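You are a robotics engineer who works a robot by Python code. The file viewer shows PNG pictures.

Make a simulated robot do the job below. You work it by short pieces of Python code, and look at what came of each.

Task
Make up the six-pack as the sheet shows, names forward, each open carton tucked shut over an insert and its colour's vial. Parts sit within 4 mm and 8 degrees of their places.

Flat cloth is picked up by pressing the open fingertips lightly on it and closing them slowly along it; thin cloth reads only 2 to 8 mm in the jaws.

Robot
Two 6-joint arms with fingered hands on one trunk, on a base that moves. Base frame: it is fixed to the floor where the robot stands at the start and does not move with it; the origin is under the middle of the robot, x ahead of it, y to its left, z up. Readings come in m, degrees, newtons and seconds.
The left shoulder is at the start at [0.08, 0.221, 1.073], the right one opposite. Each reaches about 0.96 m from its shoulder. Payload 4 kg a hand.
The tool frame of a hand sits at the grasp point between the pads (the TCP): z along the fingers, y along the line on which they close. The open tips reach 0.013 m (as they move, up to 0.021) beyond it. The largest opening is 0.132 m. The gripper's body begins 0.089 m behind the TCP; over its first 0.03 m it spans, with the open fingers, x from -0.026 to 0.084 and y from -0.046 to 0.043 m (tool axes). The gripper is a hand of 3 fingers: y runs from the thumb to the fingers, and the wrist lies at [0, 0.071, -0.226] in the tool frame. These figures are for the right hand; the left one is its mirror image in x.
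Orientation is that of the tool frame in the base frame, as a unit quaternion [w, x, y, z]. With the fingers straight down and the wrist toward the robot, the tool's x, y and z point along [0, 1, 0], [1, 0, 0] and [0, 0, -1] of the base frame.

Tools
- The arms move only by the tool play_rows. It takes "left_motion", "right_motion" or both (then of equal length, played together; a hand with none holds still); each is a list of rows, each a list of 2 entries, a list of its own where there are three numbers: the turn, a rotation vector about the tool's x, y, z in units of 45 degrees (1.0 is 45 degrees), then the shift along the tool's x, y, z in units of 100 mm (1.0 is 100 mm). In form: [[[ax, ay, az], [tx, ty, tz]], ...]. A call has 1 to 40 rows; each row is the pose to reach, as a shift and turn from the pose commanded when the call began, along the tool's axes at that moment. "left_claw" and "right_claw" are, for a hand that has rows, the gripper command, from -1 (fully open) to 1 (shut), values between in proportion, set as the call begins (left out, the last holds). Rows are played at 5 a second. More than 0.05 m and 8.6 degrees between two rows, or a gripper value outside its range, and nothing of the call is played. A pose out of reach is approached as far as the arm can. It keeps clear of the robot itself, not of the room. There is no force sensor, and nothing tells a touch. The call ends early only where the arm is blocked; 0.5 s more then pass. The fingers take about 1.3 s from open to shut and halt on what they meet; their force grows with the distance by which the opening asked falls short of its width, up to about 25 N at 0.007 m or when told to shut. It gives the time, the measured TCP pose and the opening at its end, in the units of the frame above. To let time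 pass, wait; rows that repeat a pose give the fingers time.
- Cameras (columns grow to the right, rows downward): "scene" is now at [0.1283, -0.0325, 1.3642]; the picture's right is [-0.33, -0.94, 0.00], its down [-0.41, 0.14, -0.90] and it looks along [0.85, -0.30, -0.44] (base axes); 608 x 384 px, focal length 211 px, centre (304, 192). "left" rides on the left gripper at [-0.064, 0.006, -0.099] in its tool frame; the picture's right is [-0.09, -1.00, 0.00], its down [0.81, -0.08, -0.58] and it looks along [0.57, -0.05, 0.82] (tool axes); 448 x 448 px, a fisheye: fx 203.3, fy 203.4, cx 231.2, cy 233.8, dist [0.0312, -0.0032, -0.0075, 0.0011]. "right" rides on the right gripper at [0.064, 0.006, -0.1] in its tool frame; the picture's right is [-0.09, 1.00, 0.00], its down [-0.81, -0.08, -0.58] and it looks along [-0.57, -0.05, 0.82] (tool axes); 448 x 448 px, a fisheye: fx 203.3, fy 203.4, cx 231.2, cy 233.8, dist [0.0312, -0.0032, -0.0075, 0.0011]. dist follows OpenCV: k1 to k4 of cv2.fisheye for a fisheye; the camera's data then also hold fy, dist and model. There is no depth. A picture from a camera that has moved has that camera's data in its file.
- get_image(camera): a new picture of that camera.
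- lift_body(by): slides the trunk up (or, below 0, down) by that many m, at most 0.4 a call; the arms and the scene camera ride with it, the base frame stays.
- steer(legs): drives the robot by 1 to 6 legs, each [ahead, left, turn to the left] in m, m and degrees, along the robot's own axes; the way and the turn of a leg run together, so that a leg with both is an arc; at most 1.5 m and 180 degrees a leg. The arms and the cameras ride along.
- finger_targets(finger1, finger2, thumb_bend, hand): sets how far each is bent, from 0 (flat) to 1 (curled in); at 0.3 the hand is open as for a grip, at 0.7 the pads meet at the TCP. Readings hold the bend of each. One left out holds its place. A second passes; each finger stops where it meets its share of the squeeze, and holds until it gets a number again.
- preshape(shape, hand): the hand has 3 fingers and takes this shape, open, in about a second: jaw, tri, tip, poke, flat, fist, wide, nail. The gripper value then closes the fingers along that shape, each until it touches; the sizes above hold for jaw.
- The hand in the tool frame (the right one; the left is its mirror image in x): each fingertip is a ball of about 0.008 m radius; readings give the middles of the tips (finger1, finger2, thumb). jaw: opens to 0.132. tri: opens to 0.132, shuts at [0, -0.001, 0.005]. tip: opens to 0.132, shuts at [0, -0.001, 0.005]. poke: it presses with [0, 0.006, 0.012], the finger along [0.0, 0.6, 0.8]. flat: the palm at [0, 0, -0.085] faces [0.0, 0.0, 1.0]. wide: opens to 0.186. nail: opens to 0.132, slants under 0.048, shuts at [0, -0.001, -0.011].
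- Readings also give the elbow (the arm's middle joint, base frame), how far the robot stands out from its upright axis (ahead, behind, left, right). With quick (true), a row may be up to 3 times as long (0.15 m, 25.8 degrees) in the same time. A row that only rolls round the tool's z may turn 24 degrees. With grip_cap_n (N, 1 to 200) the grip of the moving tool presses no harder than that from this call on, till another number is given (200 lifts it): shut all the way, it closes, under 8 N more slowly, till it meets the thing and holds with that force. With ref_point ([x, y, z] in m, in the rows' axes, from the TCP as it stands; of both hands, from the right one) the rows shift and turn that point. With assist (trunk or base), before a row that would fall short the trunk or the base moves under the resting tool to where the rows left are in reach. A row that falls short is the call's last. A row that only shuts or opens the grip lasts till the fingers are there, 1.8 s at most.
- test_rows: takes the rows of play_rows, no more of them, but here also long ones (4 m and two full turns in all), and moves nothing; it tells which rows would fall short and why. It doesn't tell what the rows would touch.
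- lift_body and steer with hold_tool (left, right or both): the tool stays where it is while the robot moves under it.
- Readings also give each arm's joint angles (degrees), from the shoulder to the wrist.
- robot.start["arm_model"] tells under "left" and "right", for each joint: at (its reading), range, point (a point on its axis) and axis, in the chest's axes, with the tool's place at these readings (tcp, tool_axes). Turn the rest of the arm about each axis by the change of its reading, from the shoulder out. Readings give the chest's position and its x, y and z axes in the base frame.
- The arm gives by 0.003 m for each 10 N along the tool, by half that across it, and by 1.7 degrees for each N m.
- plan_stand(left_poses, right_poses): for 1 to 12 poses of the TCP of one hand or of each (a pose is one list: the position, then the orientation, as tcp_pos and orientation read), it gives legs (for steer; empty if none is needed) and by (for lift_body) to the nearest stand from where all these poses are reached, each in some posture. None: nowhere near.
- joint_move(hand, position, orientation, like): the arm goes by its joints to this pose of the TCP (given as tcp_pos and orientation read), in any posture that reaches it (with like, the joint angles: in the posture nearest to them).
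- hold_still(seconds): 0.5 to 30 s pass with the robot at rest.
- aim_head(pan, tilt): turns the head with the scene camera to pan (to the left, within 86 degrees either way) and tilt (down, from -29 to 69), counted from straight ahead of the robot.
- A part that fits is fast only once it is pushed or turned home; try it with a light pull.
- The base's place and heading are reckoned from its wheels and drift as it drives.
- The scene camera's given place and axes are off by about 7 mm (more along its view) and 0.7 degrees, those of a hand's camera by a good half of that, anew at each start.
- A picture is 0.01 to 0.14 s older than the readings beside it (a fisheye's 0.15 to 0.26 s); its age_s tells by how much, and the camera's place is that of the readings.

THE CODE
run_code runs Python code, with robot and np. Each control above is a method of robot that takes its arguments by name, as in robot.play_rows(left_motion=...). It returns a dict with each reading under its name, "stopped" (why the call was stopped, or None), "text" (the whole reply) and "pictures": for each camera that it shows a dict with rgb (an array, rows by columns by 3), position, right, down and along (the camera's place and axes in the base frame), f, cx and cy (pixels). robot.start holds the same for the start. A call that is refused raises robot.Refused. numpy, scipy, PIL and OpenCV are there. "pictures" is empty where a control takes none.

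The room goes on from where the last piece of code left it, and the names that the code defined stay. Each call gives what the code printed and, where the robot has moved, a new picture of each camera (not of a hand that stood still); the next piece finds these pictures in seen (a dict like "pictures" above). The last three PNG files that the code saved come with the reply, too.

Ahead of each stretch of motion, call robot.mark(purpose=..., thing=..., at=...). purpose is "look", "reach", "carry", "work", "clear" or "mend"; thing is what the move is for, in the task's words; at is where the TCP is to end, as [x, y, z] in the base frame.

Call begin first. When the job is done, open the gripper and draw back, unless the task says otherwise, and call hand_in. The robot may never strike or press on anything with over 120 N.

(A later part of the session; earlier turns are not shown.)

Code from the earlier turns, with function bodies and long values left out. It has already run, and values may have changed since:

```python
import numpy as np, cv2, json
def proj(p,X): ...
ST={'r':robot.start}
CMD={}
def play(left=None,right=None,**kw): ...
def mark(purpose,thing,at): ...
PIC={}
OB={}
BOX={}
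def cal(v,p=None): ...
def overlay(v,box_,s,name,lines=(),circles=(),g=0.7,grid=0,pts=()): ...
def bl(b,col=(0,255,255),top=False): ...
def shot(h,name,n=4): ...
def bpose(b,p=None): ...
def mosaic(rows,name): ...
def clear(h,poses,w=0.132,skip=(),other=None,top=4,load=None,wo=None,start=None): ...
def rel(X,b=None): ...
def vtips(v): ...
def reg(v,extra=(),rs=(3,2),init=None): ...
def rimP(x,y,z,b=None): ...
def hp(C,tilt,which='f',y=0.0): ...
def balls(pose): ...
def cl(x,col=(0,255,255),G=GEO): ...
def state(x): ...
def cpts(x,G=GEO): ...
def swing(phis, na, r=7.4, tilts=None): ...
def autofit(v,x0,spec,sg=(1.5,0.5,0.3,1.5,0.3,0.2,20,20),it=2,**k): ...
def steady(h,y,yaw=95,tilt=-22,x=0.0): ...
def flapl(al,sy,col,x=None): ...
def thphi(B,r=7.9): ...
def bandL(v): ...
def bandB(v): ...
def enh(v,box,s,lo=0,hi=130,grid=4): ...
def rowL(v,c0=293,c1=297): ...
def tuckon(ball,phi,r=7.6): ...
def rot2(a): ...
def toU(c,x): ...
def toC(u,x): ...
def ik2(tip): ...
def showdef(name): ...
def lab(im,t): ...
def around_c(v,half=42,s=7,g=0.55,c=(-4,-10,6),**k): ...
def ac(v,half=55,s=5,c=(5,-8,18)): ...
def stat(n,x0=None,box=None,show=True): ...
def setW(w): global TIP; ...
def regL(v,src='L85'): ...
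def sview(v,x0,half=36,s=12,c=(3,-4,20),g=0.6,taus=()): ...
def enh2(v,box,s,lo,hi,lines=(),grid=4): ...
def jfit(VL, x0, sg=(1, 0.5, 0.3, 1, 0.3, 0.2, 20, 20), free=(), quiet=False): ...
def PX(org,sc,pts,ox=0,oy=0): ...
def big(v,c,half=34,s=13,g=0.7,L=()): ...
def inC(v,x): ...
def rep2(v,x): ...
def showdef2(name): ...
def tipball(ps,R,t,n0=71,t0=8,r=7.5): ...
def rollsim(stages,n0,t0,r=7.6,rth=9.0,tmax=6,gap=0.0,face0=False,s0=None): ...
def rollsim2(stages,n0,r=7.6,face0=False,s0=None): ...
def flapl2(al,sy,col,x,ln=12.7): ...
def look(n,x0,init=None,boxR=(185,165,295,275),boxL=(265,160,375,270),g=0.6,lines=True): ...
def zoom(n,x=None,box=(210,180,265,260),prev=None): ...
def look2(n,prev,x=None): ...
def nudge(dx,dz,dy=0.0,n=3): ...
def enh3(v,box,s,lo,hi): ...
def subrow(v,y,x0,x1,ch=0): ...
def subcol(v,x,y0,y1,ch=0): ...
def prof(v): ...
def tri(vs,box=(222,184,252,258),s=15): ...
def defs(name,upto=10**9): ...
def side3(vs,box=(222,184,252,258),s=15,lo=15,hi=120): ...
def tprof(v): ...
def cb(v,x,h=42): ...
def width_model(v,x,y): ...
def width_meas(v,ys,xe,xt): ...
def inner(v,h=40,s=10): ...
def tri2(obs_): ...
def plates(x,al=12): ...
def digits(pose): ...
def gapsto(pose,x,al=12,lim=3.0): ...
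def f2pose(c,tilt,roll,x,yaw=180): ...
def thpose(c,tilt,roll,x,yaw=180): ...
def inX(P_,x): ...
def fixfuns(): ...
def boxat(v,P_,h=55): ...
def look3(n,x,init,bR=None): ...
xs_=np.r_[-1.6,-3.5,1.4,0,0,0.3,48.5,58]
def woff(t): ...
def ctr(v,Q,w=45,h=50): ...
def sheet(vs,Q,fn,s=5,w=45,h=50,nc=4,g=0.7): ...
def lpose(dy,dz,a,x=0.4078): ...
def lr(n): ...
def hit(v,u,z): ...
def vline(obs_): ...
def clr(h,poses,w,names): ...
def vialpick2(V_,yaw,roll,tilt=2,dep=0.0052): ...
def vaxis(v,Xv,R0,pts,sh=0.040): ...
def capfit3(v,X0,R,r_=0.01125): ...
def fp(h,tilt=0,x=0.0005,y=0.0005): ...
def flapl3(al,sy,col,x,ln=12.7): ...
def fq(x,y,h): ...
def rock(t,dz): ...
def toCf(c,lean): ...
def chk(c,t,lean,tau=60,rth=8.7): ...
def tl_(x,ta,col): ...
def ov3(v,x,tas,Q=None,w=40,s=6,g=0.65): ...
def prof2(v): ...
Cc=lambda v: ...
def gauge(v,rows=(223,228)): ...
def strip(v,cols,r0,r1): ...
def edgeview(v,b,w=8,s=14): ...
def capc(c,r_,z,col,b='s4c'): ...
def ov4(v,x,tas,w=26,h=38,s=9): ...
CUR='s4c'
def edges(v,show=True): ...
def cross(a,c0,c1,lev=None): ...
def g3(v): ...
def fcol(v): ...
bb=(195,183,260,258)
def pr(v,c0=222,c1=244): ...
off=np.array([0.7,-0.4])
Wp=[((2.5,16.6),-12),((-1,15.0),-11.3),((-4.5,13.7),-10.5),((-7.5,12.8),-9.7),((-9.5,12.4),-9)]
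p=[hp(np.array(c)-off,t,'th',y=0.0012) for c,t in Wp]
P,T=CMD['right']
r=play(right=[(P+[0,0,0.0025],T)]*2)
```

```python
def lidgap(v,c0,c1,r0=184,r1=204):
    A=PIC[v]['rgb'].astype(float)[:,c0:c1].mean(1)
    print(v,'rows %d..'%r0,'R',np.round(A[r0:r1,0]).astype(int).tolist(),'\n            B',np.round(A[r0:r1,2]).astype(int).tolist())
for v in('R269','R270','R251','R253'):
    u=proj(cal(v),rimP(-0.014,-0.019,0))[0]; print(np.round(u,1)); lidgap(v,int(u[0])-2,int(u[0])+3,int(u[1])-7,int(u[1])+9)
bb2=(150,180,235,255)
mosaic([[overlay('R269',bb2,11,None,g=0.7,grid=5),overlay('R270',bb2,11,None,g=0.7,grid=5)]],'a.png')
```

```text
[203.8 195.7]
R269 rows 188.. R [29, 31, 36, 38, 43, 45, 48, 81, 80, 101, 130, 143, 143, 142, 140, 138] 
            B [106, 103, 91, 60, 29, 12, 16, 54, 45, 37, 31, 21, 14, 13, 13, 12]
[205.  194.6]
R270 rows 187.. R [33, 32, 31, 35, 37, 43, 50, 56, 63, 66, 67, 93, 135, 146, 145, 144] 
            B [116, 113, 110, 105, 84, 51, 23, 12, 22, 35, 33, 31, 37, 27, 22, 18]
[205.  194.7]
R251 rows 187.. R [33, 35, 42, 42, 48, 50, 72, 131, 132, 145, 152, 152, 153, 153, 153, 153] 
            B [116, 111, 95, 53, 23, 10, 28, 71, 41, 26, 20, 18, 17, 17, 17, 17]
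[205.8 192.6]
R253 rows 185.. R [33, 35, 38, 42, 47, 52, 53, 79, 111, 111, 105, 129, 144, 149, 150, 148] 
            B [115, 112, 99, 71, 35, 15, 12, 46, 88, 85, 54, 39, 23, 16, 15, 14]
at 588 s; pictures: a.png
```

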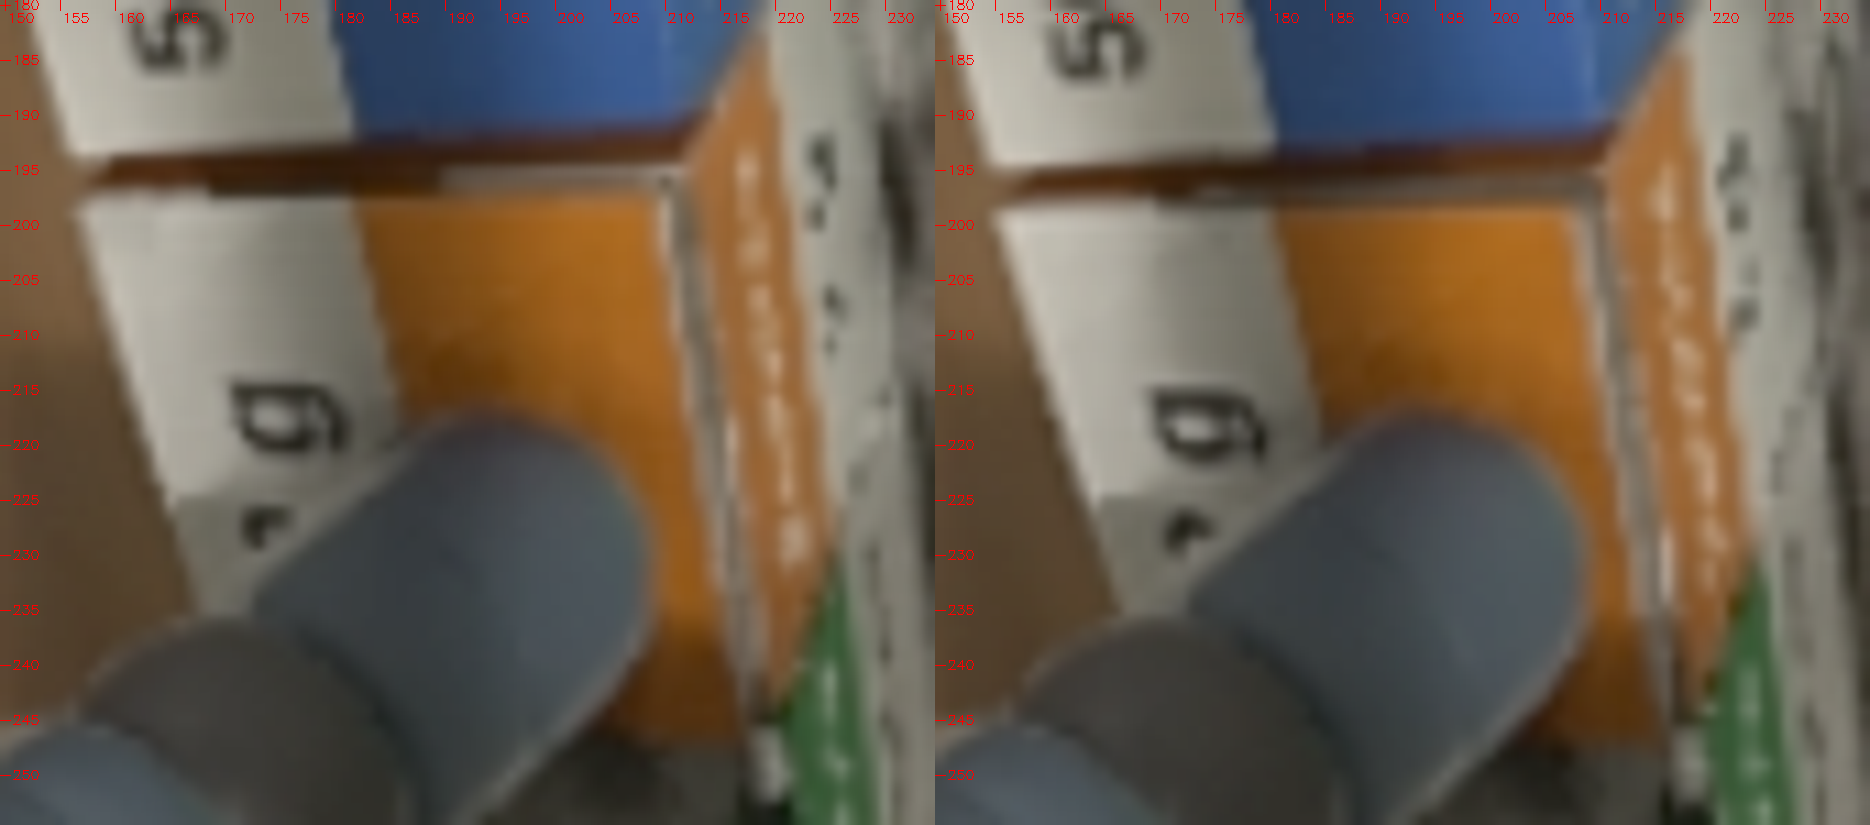

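```python
import cv2
def shift(v0,v1,box):
    a=cv2.cvtColor(PIC[v0]['rgb'].astype(np.float32),cv2.COLOR_RGB2GRAY); b=cv2.cvtColor(PIC[v1]['rgb'].astype(np.float32),cv2.COLOR_RGB2GRAY)
    x0_,y0_,x1_,y1_=box; Wm=np.array([[1,0,x0_],[0,1,y0_]],np.float32)
    try:
        cc,Wm=cv2.findTransformECC(a[y0_:y1_,x0_:x1_].copy(),b,Wm,cv2.MOTION_TRANSLATION,(3,100,1e-5),None,3)
    except Exception as e: return None
    return round(float(Wm[0,2]-x0_),2),round(float(Wm[1,2]-y0_),2),round(cc,3)
for name,box in dict(blue6=(135,75,175,125),blue5=(148,138,190,188),tablecorner=(255,15,290,45),nest=(215,50,245,85),sheet=(20,170,70,250),base=(305,150,340,210),gletter=(165,208,186,226),thumb=(105,265,150,300)).items():
    print(name,shift('R269','R270',box))
for v in('R269','R270'): print(v,PIC[v]['position'],PIC[v].get('age_s'))
print([np.round(proj(cal(v),rimP(-0.005,-0.04,0))[0],2) for v in('R269','R270')])
a=robot.get_image(camera='right')['pictures']['right']; print(a['position'])
shot('right','R271',20)
for name,box in dict(blue5=(148,138,190,188),tablecorner=(255,15,290,45),gletter=(165,208,186,226)).items(): print(name,shift('R270','R271',box))
```

```text
blue6 (-1.53, 1.59, 0.994)
blue5 (-1.37, 1.28, 0.996)
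tablecorner (-2.18, 0.9, 1.0)
nest (-1.93, 0.91, 0.992)
sheet (-0.95, 1.11, 0.998)
base (-1.34, -0.16, 0.99)
gletter (-1.3, 0.59, 0.991)
thumb (-0.05, 0.05, 0.998)
R269 [ 0.3554 -0.2044  1.0053] 0.24
R270 [ 0.3555 -0.2035  1.0082] 0.241
[array([183.4, 163.5]), array([185.17, 162.72])]
[ 0.5357 -0.3195  1.0082]
blue5 (0.01, -0.04, 0.999)
tablecorner (0.0, 0.01, 1.0)
gletter (-0.02, -0.07, 0.999)
at 588 s; pictures: none, as the robot has not moved
```

```python
P,T=CMD['right']
r=play(right=[(P+[0,0,0.003],T)]*3)
shot('right','R272',20); reg('R272',init='R270'); print(rel(vtips('R272')))
for name,box in dict(blue6=(135,75,175,125),blue5=(148,138,190,188),tablecorner=(255,15,290,45),base=(305,150,340,210),gletter=(165,208,186,226)).items(): print(name,shift('R270','R272',box))
mosaic([[overlay('R270',bb2,11,None,g=0.7,grid=5),overlay('R272',bb2,11,None,g=0.7,grid=5)]],'a.png')
```

```text
t 589.0 stopped None chest [0.2771, -0.0035, 1.4711]
  right [ 0.3772 -0.1398  0.9131] err mm [-0.6 -3.6 -1.1] deg 0.4 w 0.0233 q [-23.4, -27.0, 0.0, 124.4, -22.2, -52.9, -149.9]
R272 t0=-2.9(0.2) r0=0.2(0.1) t1=-0.4(0.2) r1=0.2(0.1) t2=-0.1(0.2) r2=-0.2(0.1)
[[-45.4 -15.   11.3]
 [-45.4   8.4  10.8]
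 [ -8.3  -3.8  17.5]]
blue6 (4.41, 0.84, 0.98)
blue5 (3.64, -1.24, 0.983)
tablecorner (-0.21, 2.82, 0.999)
base (-0.23, -0.31, 0.997)
gletter (1.39, -1.72, 0.969)
at 589 s; pictures: scene, right, a.png
```

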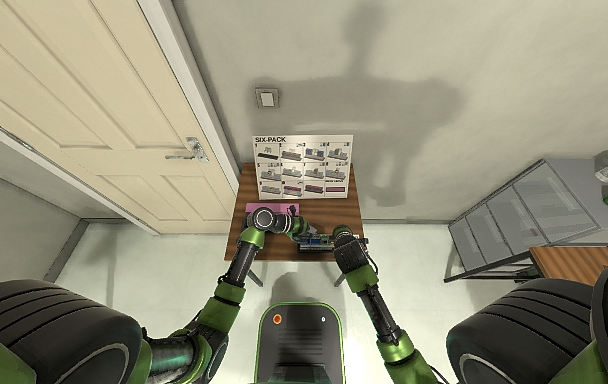

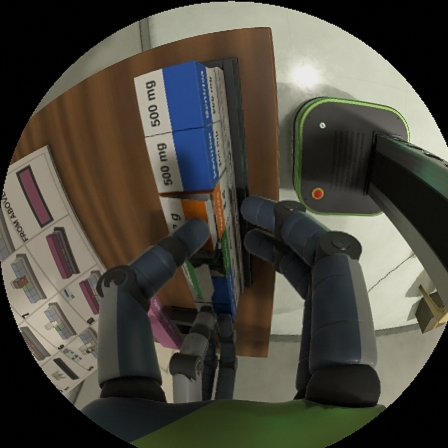

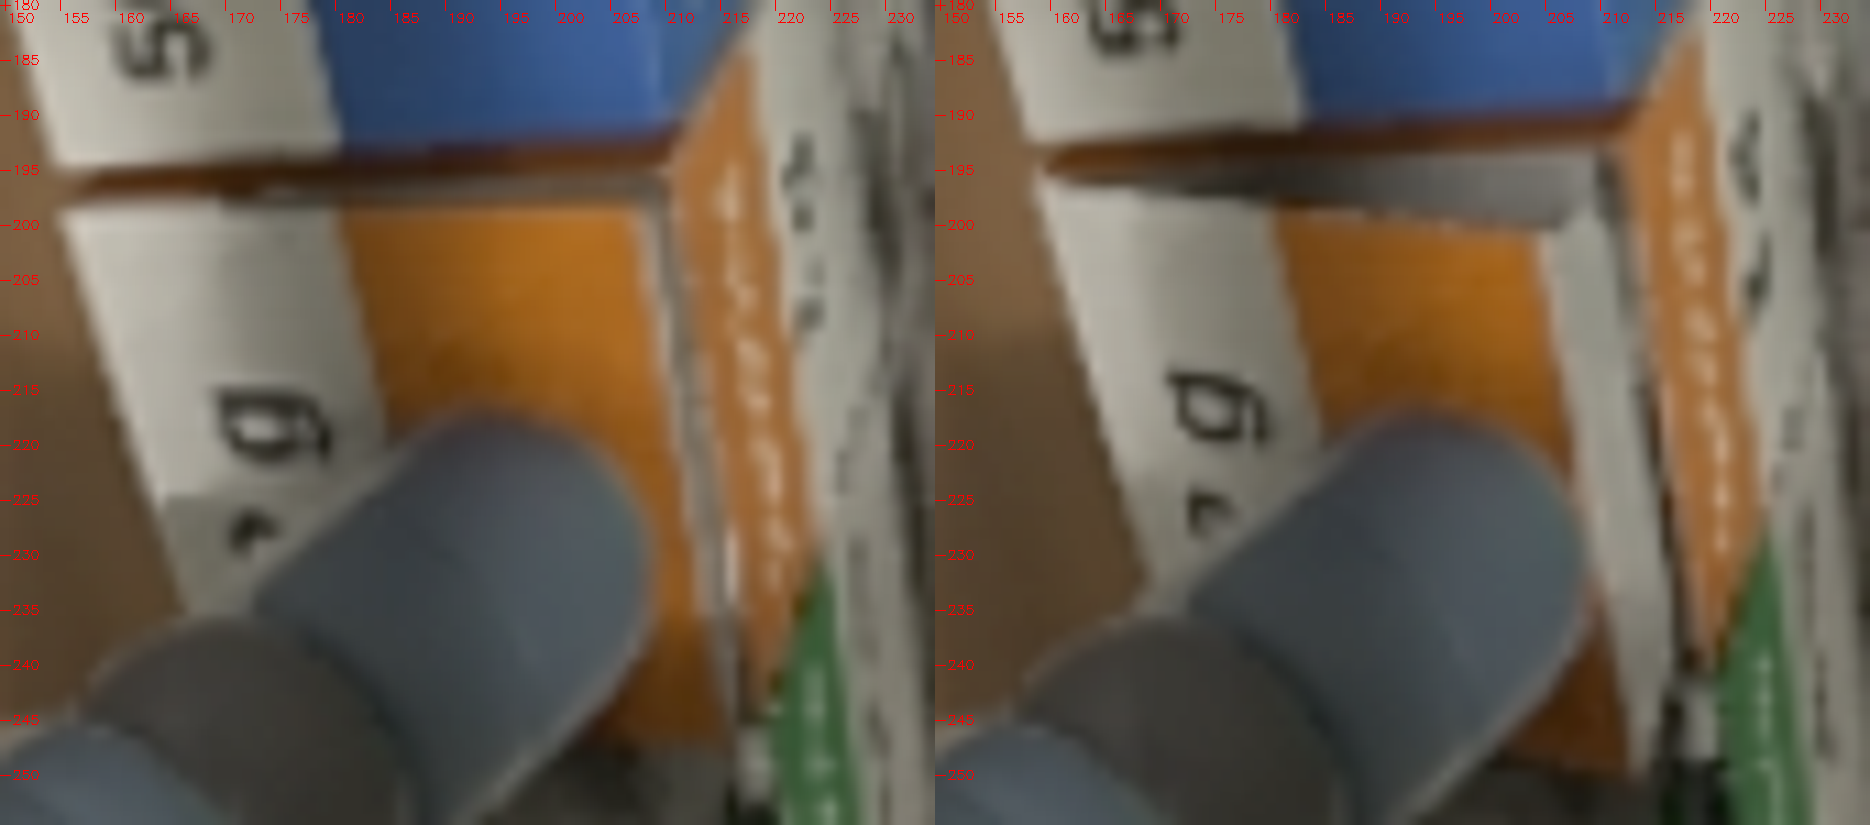

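```python
shot('left','L272',10); reg('L272',init='L259')
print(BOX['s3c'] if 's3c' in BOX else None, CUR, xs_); showdef2('rimP'); showdef2('_cp')
CUR='s3c'
x0=np.array([-1.0,-2.0,1.0,0,0,0,49,103],float)
bR=(165,225,250,330); bL=(285,165,375,255)
mosaic([[overlay('R272',bR,8,None,cl(x0),g=0.6,grid=10),overlay('L272',bL,9,None,cl(x0),g=0.7,grid=10)],[overlay('R268',(180,225,265,330),8,None,cl(x0),g=0.6,grid=10),overlay('L272',bL,9,None,g=0.7)]],'a.png')
CUR='s4c'
```

```text
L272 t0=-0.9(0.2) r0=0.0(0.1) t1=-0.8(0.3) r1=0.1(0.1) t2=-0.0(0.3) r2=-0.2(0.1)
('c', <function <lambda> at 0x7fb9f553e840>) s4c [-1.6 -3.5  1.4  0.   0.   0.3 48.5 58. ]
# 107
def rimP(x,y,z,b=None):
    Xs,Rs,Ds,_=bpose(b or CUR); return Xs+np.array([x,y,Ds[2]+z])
at 589 s; pictures: a.png
```

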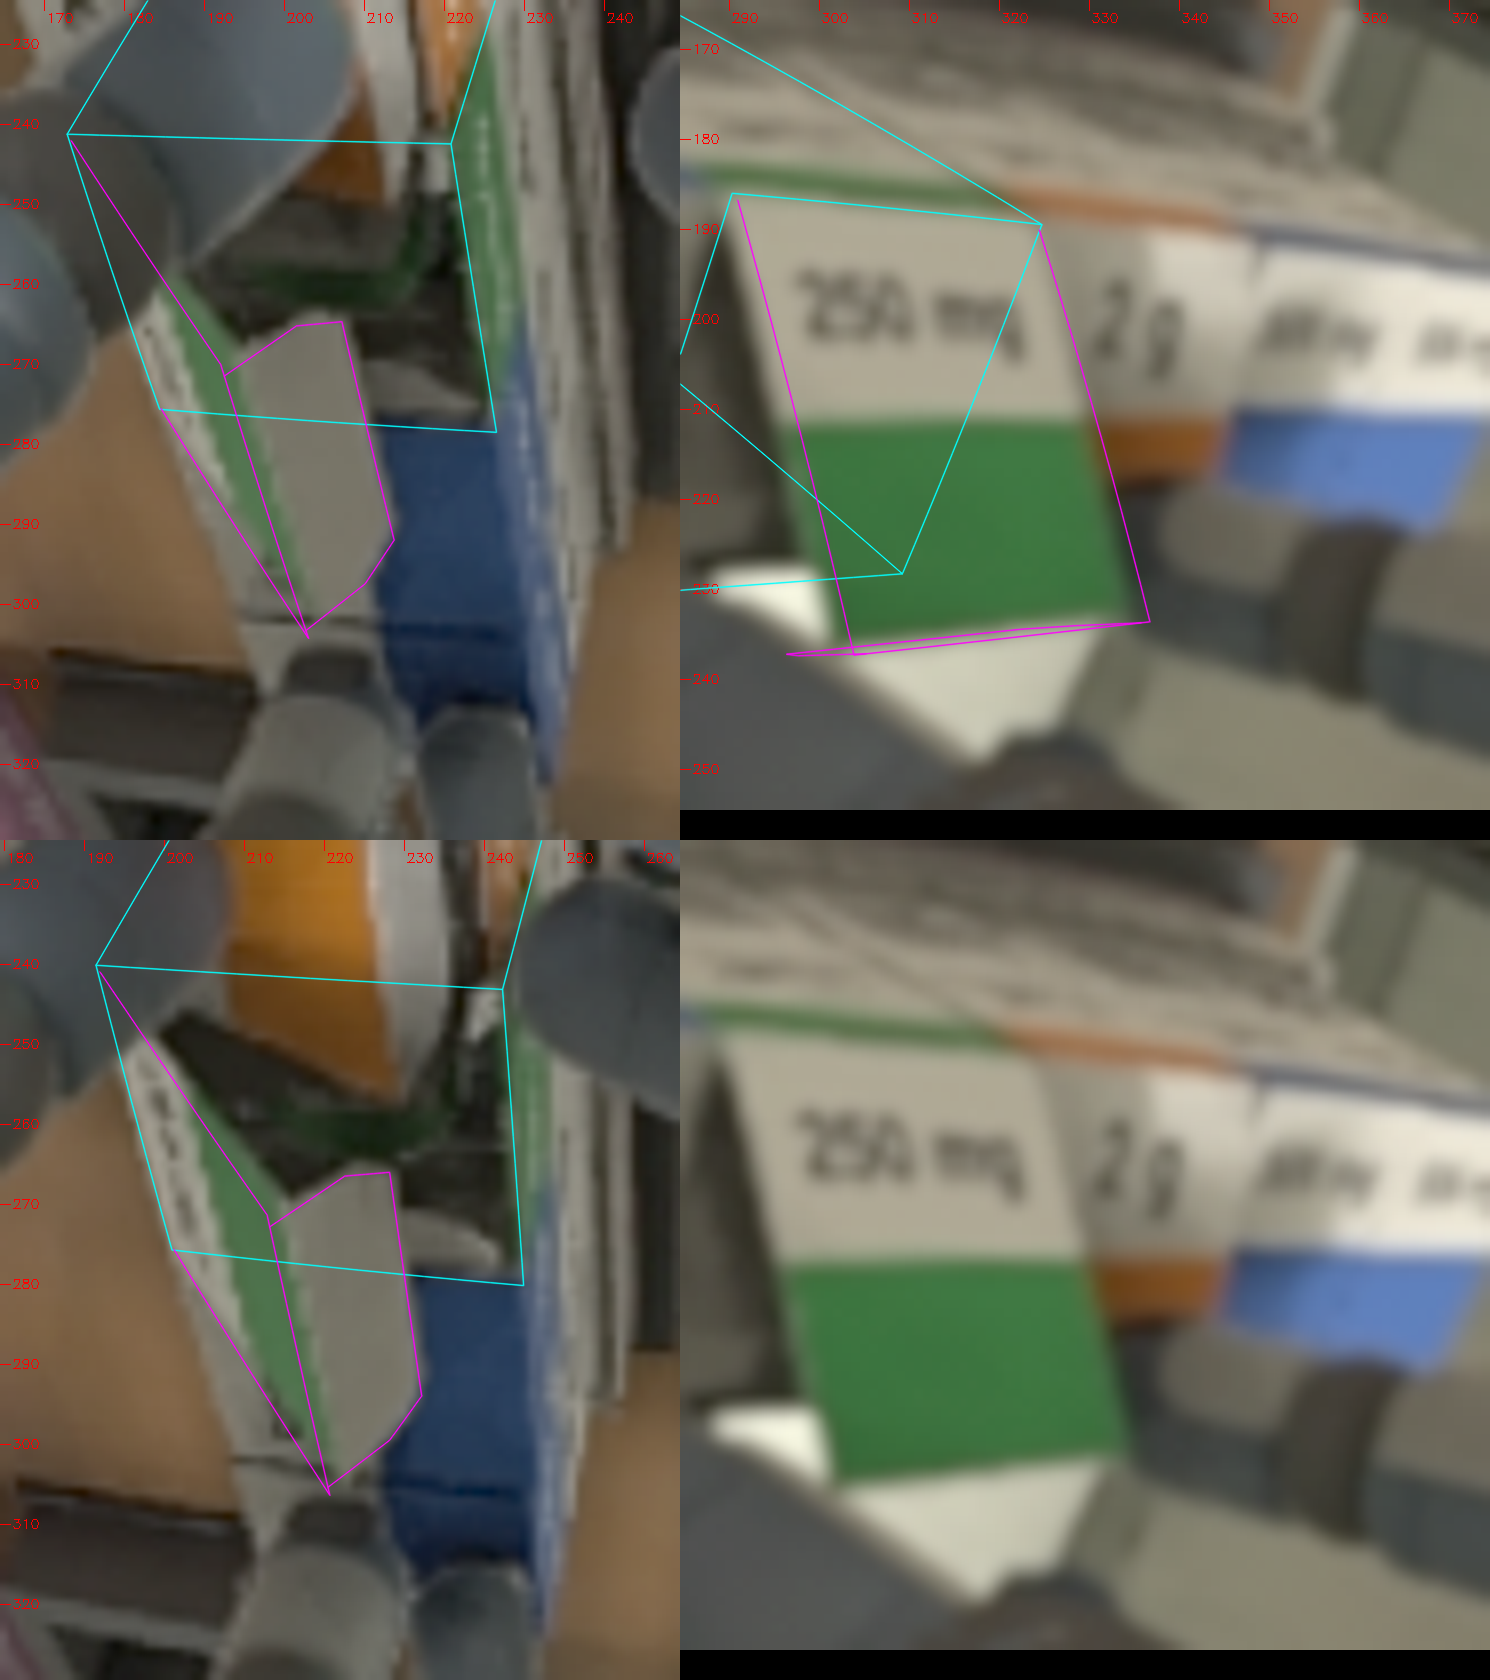

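```python
showdef2('clear'); showdef2('play'); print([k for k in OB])
def thp(box,x,y,z,t):
    global CUR
    c=CUR; CUR=box; q=hp((x,z),t,'th',y=y/1000); CUR=c; return q
off=np.array([1.5,-2.0,0.0])  # actual minus commanded
Wg=[('s4c',-6,-2,23,-9),('s4c',-1,1,31,-9.5),('s4c',4.5,10,36.5,-10),('s3c',8,-16,37.5,-11),('s3c',9,-5.5,34.5,-12),('s3c',7.8,-1.5,30,-12.5),('s3c',4,-1.3,26,-12.5),('s3c',0,-1.3,22,-12),('s3c',-4,-1.3,17.7,-11),('s3c',-7.5,-1.3,14.2,-10),('s3c',-10,-1.3,11.8,-9)]
p=[thp(b,x-off[0],y-off[1],z-off[2],t) for b,x,y,z,t in Wg]
clear('right',p,w=0.021,skip=[k for k in OB if k.startswith(('s4','s3','of','glid'))],other=[CMD['left']]*len(p),wo=0.016,top=5)
```

```text
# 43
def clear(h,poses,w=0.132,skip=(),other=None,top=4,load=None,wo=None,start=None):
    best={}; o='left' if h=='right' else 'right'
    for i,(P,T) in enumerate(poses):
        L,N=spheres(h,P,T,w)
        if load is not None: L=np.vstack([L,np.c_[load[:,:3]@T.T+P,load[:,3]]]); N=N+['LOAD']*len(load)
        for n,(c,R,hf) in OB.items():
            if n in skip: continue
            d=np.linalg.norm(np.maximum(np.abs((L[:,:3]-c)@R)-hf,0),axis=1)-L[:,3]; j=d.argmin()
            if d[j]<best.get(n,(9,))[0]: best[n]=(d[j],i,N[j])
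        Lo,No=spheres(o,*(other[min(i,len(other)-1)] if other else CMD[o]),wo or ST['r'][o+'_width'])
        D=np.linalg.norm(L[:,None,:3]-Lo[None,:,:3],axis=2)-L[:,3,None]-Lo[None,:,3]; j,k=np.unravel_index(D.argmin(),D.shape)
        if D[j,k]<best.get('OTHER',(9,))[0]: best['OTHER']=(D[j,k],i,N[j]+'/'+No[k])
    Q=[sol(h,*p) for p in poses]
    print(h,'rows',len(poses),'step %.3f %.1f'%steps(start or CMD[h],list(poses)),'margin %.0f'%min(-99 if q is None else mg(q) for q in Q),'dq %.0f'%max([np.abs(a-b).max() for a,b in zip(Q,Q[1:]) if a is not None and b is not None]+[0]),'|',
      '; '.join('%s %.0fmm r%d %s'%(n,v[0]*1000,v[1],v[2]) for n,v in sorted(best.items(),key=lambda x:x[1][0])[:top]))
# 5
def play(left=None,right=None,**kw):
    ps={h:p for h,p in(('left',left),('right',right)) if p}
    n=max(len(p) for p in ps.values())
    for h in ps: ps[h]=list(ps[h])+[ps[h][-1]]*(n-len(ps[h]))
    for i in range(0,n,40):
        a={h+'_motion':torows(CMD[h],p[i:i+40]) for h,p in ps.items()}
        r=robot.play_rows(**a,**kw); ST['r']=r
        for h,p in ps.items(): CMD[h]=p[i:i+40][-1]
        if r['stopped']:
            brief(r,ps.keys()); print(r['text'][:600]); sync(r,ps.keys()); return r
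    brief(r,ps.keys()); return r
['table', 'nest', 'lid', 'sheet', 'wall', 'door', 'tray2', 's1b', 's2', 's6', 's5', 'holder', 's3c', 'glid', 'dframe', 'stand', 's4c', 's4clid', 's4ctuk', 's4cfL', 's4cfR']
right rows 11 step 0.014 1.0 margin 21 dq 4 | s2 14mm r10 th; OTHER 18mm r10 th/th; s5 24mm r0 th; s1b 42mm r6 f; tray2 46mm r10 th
at 589 s; pictures: none, as the robot has not moved
```

```python
mark('work','lid of the green carton',p[-1][0])
r=play(right=p+[p[-1]]*2)
CUR='s3c'
shot('right','R273',16); shot('left','L273',8); reg('R273',init='R269'); reg('L273',init='L272'); print(rel(vtips('R273')))
mosaic([[overlay('R273',(135,140,245,270),8,None,g=0.7,grid=10),overlay('L273',(260,150,380,265),8,None,g=0.7,grid=10)]],'a.png')
```

```text
t 591.7 stopped None chest [0.2771, -0.0035, 1.4711]
  right [ 0.3743 -0.0985  0.907 ] err mm [-1.8 -1.3 -0.7] deg 0.6 w 0.0233 q [-33.4, -24.2, 0.0, 121.4, -29.6, -57.4, -139.1]
R273 t0=-2.9(0.2) r0=0.2(0.1) t1=0.1(0.2) r1=0.0(0.1) t2=0.5(0.1) r2=-0.3(0.1)
L273 t0=-0.9(0.2) r0=-0.1(0.1) t1=-1.0(0.3) r1=0.1(0.1) t2=-0.1(0.3) r2=-0.2(0.1)
[[-46.8 -13.    5.3]
 [-46.8  10.4   4.7]
 [ -9.7  -1.9  11.5]]
at 592 s; pictures: scene, right, a.png
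```

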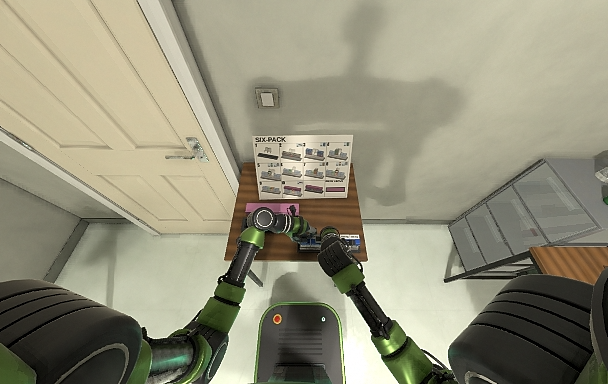

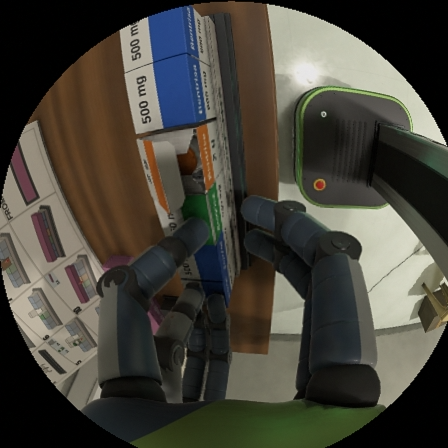

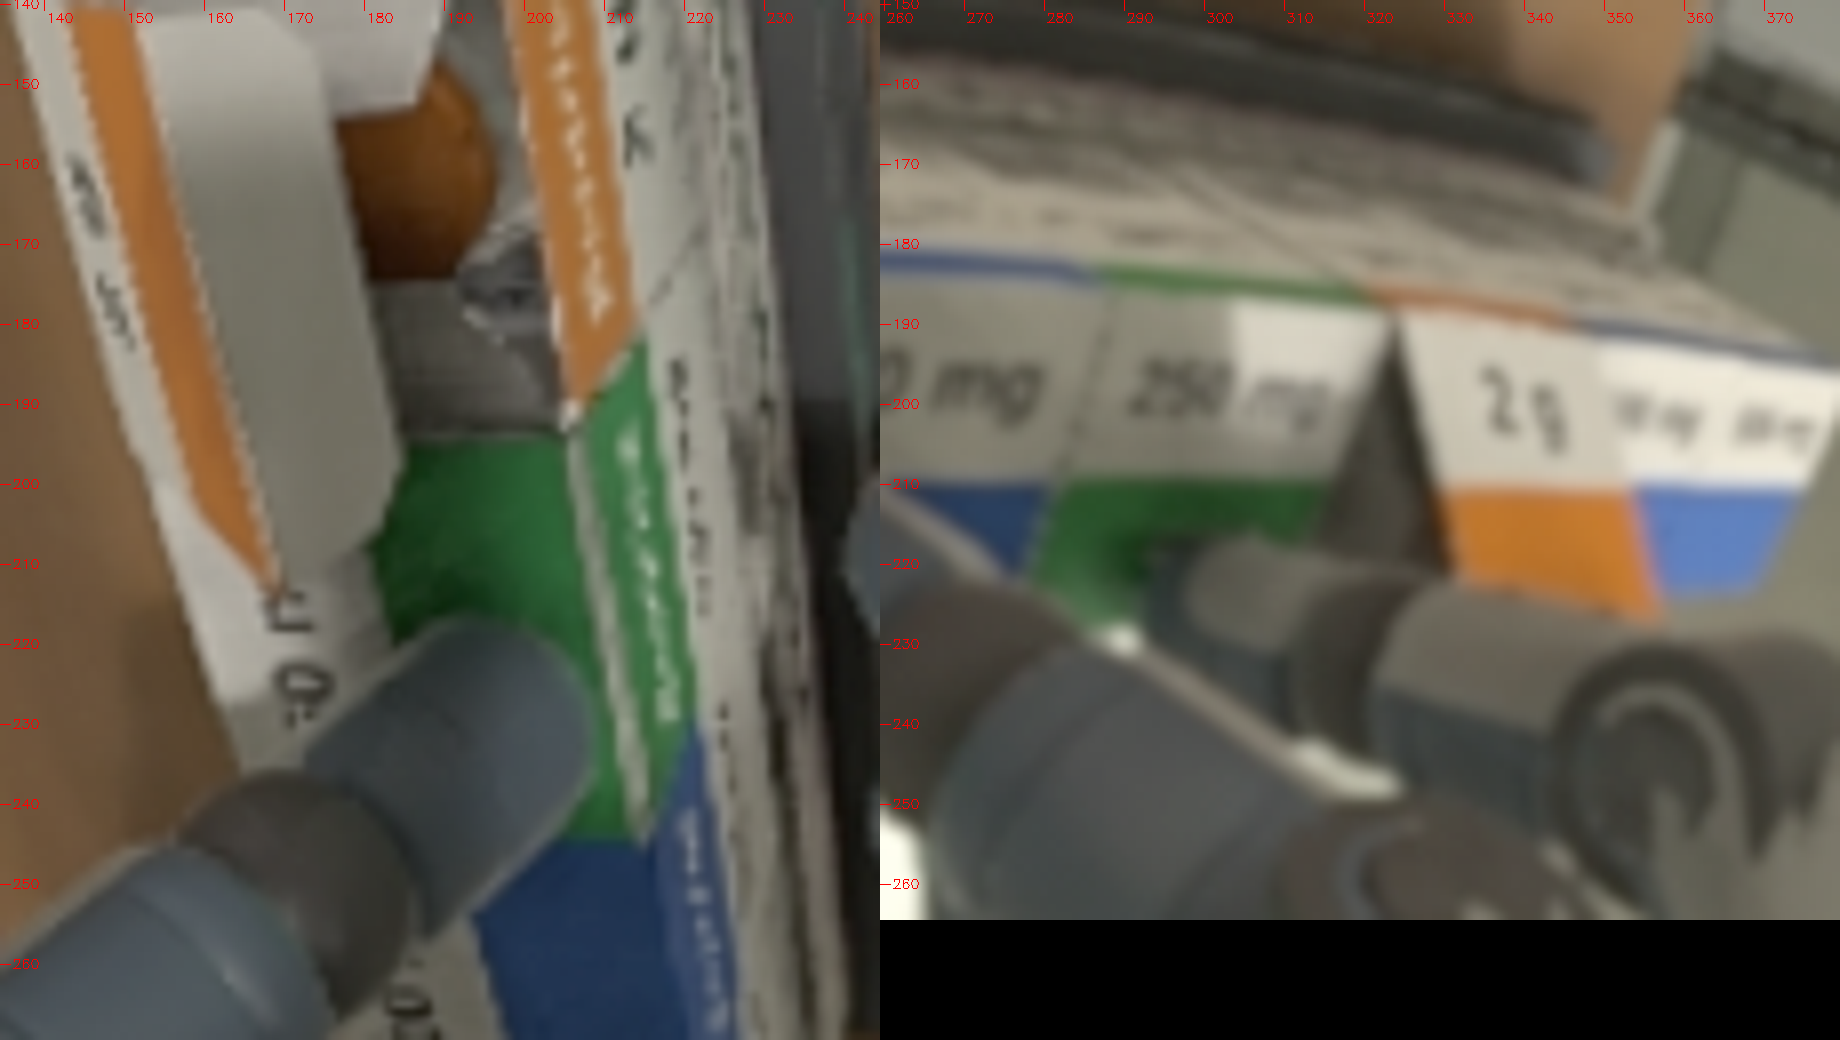

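```python
P,T=CMD['right']
mark('work','lid of the green carton',P+[0,0,-0.007])
r=play(right=[(P+[0,0,-0.0025],T),(P+[0,0,-0.005],T)]+[(P+[0,0,-0.007],T)]*4)
shot('right','R274',16); shot('left','L274',8); reg('R274',init='R273'); print(rel(vtips('R274')),r['right_fingertips'])
r=play(right=[(P+[0,0,-0.002],T),(P+[0,0,0.002],T)]+[(P+[0,0,0.005],T)]*3)
shot('right','R275',16); shot('left','L275',8); reg('R275',init='R273'); print(rel(vtips('R275')))
b3=(160,175,235,260); b4=(265,170,345,245)
mosaic([[overlay(v,b3,8,None,g=0.7) for v in('R273','R274','R275')],[overlay(v,b4,7,None,g=0.7) for v in('L273','L274','L275')]],'a.png')
```

```text
t 593.1 stopped None chest [0.2761, -0.0032, 1.4709]
  right [ 0.3749 -0.0987  0.9057] err mm [-1.2 -1.5  5. ] deg 0.9 w 0.0234 q [-33.6, -24.4, 0.0, 121.1, -30.6, -56.5, -138.1]
R274 t0=-2.5(0.2) r0=-0.1(0.1) t1=-0.2(0.2) r1=-0.0(0.1) t2=-0.0(0.1) r2=-0.3(0.1)
[[-47.6 -13.1   4.5]
 [-47.5  10.3   4.2]
 [-10.6  -2.   11.4]] [[0.0119, 0.0161, 0.0047], [-0.0115, 0.0163, 0.0052], [0.0005, -0.0214, 0.0044]]
t 594.2 stopped None chest [0.2769, -0.0046, 1.4712]
  right [ 0.3755 -0.0989  0.9117] err mm [-0.6 -1.7 -1. ] deg 0.4 w 0.0238 q [-33.2, -24.1, 0.0, 122.3, -29.2, -58.1, -139.7]
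R275 t0=-4.0(0.2) r0=0.2(0.1) t1=-0.7(0.3) r1=0.3(0.1) t2=-0.6(0.2) r2=-0.3(0.1)
[[-45.4 -12.8  10.7]
 [-45.4  10.6  10.3]
 [ -8.4  -1.6  16.9]]
at 594 s; pictures: scene, right, a.png
```

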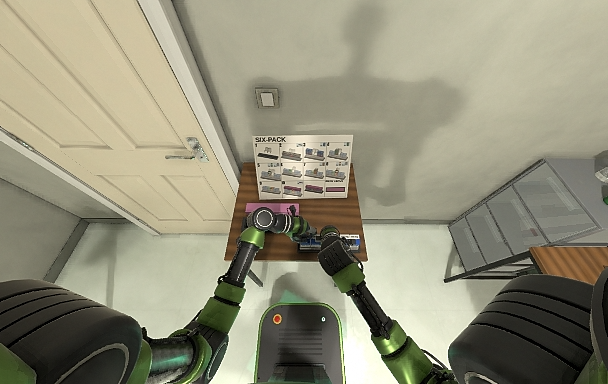

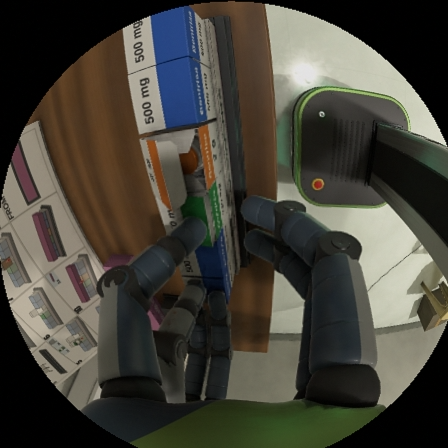

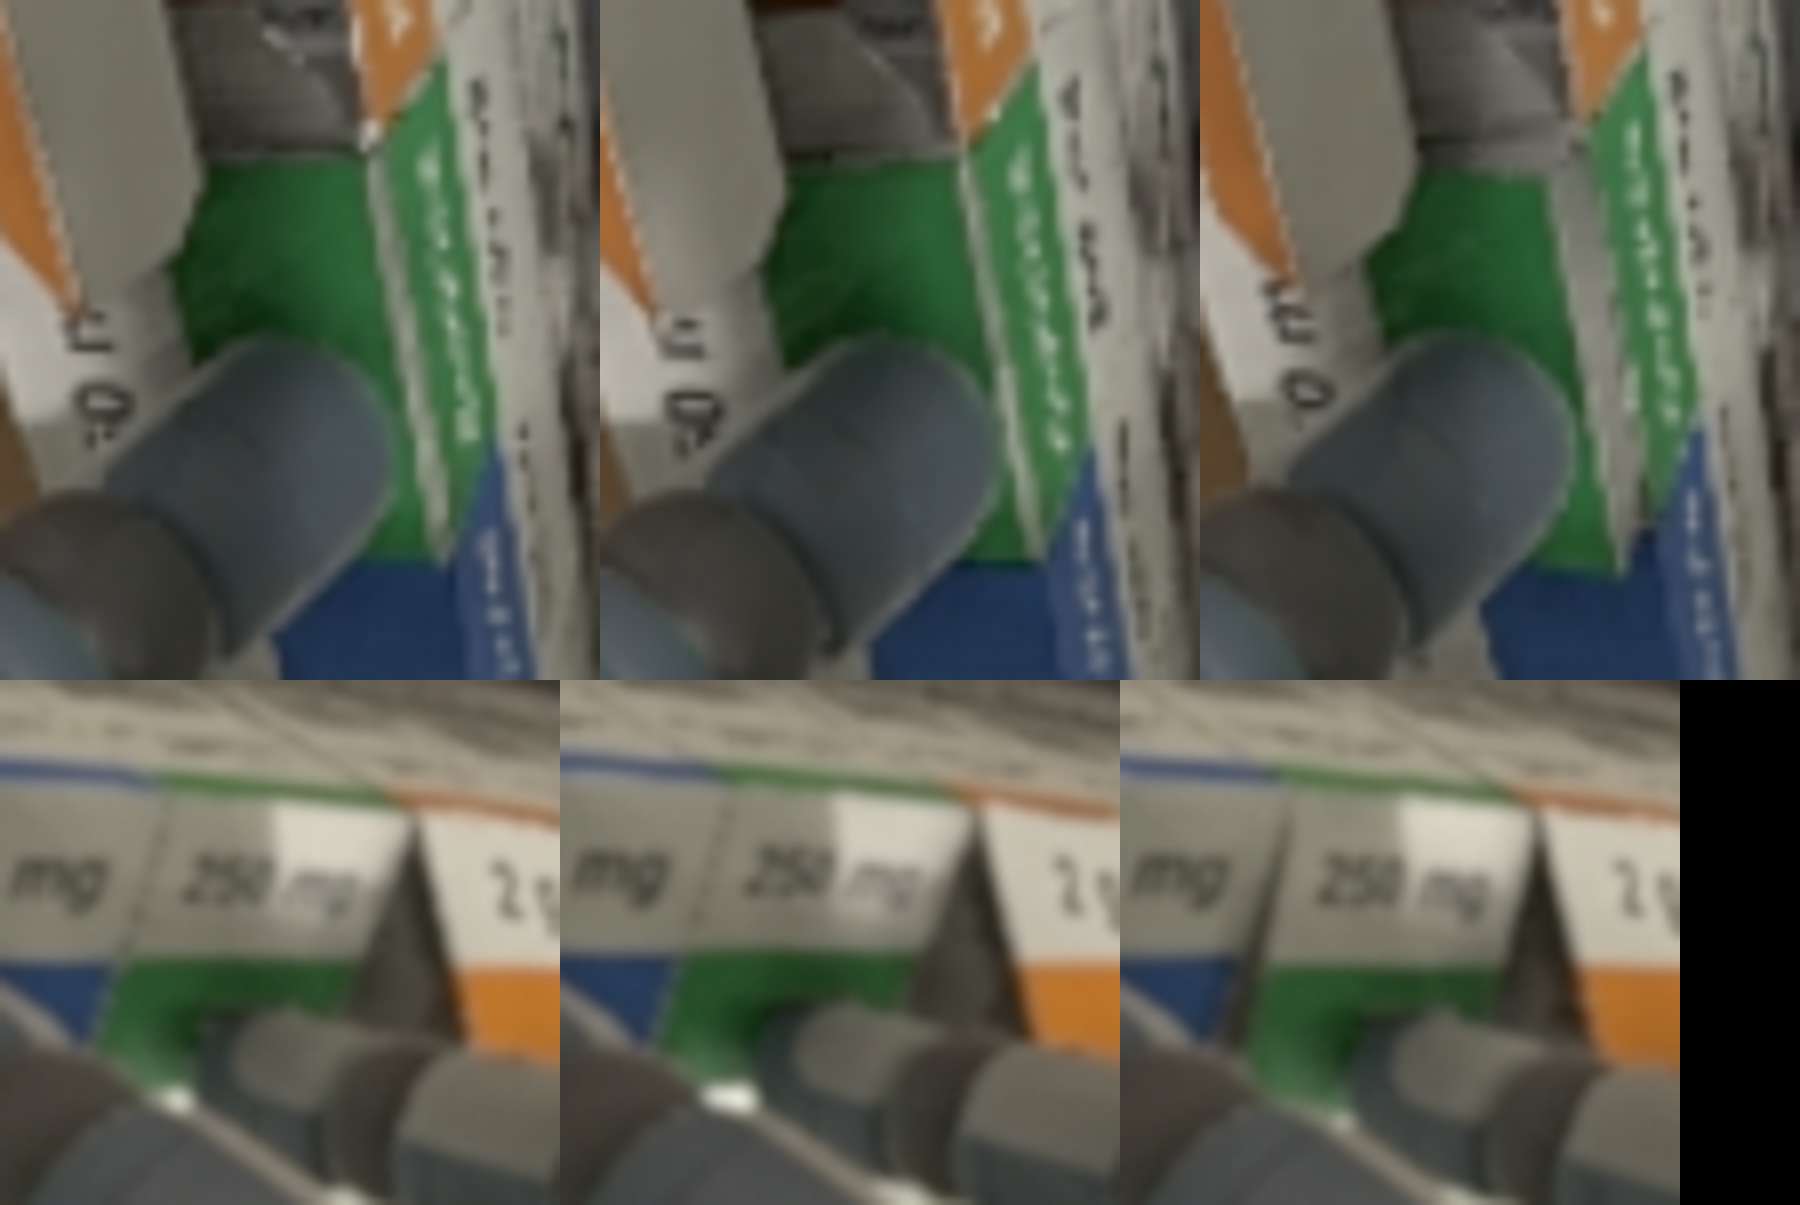

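```python
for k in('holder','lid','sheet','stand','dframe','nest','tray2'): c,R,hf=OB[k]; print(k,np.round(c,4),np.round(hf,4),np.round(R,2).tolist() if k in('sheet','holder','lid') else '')
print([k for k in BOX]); showdef2('spheres')
Q=np.array([0.55,0.128,0.845]); res_=[]
for v in PIC:
    try:
        p=cal(v); u=proj(p,Q)[0]; d=np.linalg.norm(p['position']-Q)
        if np.hypot(u[0]-231,u[1]-234)<190 and u[1]<330 and d<0.3: res_.append((v,round(d,3),np.round(u).tolist()))
    except Exception as e: pass
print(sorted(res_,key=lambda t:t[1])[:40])
```

```text
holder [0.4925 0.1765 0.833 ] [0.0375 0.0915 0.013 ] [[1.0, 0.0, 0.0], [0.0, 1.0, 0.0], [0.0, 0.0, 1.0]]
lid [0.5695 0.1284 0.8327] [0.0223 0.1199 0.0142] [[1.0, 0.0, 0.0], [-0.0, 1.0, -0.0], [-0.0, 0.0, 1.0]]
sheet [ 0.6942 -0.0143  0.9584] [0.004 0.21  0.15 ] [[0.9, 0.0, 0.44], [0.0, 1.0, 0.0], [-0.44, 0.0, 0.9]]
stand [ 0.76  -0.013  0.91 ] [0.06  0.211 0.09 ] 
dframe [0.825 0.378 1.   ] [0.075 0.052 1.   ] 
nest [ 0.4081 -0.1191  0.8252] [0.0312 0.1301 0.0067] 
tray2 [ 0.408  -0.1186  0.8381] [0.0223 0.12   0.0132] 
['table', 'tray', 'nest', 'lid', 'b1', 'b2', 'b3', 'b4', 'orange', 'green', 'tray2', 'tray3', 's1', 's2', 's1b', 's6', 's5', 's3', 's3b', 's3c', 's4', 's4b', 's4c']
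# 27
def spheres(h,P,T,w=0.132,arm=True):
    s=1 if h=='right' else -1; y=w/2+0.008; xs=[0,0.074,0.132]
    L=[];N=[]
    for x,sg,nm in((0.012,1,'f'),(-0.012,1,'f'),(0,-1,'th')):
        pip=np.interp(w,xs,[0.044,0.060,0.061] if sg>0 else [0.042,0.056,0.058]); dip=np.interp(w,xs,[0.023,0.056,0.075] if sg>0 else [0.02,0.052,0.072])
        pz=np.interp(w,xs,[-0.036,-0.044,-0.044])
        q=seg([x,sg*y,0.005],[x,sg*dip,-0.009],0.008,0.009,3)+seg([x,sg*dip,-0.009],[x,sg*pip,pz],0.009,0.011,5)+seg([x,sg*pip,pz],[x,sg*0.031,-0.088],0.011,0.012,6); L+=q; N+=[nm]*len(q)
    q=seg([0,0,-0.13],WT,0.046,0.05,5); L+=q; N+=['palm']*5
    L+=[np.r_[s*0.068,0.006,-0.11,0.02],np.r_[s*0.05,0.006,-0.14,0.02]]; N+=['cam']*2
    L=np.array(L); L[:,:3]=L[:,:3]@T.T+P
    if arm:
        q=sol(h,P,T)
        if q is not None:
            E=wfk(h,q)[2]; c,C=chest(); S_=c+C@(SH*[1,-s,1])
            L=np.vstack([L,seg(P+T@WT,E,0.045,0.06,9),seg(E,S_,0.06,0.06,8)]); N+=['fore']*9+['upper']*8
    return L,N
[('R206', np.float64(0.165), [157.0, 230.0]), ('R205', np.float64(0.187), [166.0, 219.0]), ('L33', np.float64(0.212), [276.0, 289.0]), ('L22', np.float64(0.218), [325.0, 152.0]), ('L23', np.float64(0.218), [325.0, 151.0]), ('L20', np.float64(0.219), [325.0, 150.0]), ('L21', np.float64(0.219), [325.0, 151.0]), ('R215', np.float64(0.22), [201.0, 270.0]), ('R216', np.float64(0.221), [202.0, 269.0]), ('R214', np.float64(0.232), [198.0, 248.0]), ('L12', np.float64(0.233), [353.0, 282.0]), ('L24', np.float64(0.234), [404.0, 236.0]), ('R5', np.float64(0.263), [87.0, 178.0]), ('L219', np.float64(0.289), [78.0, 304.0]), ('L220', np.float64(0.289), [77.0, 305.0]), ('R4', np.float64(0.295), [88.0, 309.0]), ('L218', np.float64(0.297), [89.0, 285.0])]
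at 594 s; pictures: none, as the robot has not moved
```

```python
def obl(k,col):
    c,R,hf=OB[k]; L=[]
    import itertools
    V={s:c+R@(np.array(s)*hf) for s in itertools.product((-1,1),repeat=3)}
    for s in V:
        for i in range(3):
            if s[i]==-1: t=list(s); t[i]=1; L.append((V[s],V[tuple(t)],col))
    return L
showdef2('bl'); print(bpose('lid'))
Lm=obl('holder',(255,255,0))+bl('lid',(0,255,255))
mosaic([[overlay('R206',(40,60,290,380),3,None,Lm,g=0.6),overlay('R214',(80,90,330,410),3,None,Lm,g=0.6)],[overlay('L33',(150,150,400,400),3,None,Lm,g=0.6),overlay('L22',(190,30,440,280),3,None,Lm,g=0.6)]],'a.png')
```

```text
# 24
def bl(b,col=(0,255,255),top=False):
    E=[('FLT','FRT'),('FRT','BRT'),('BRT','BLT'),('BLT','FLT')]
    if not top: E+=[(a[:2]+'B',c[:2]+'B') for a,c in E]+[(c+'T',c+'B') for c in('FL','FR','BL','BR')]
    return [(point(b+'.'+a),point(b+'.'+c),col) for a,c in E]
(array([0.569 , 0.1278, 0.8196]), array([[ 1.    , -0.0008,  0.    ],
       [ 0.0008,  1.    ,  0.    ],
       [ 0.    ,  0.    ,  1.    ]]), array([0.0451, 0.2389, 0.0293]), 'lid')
at 594 s; pictures: a.png
```

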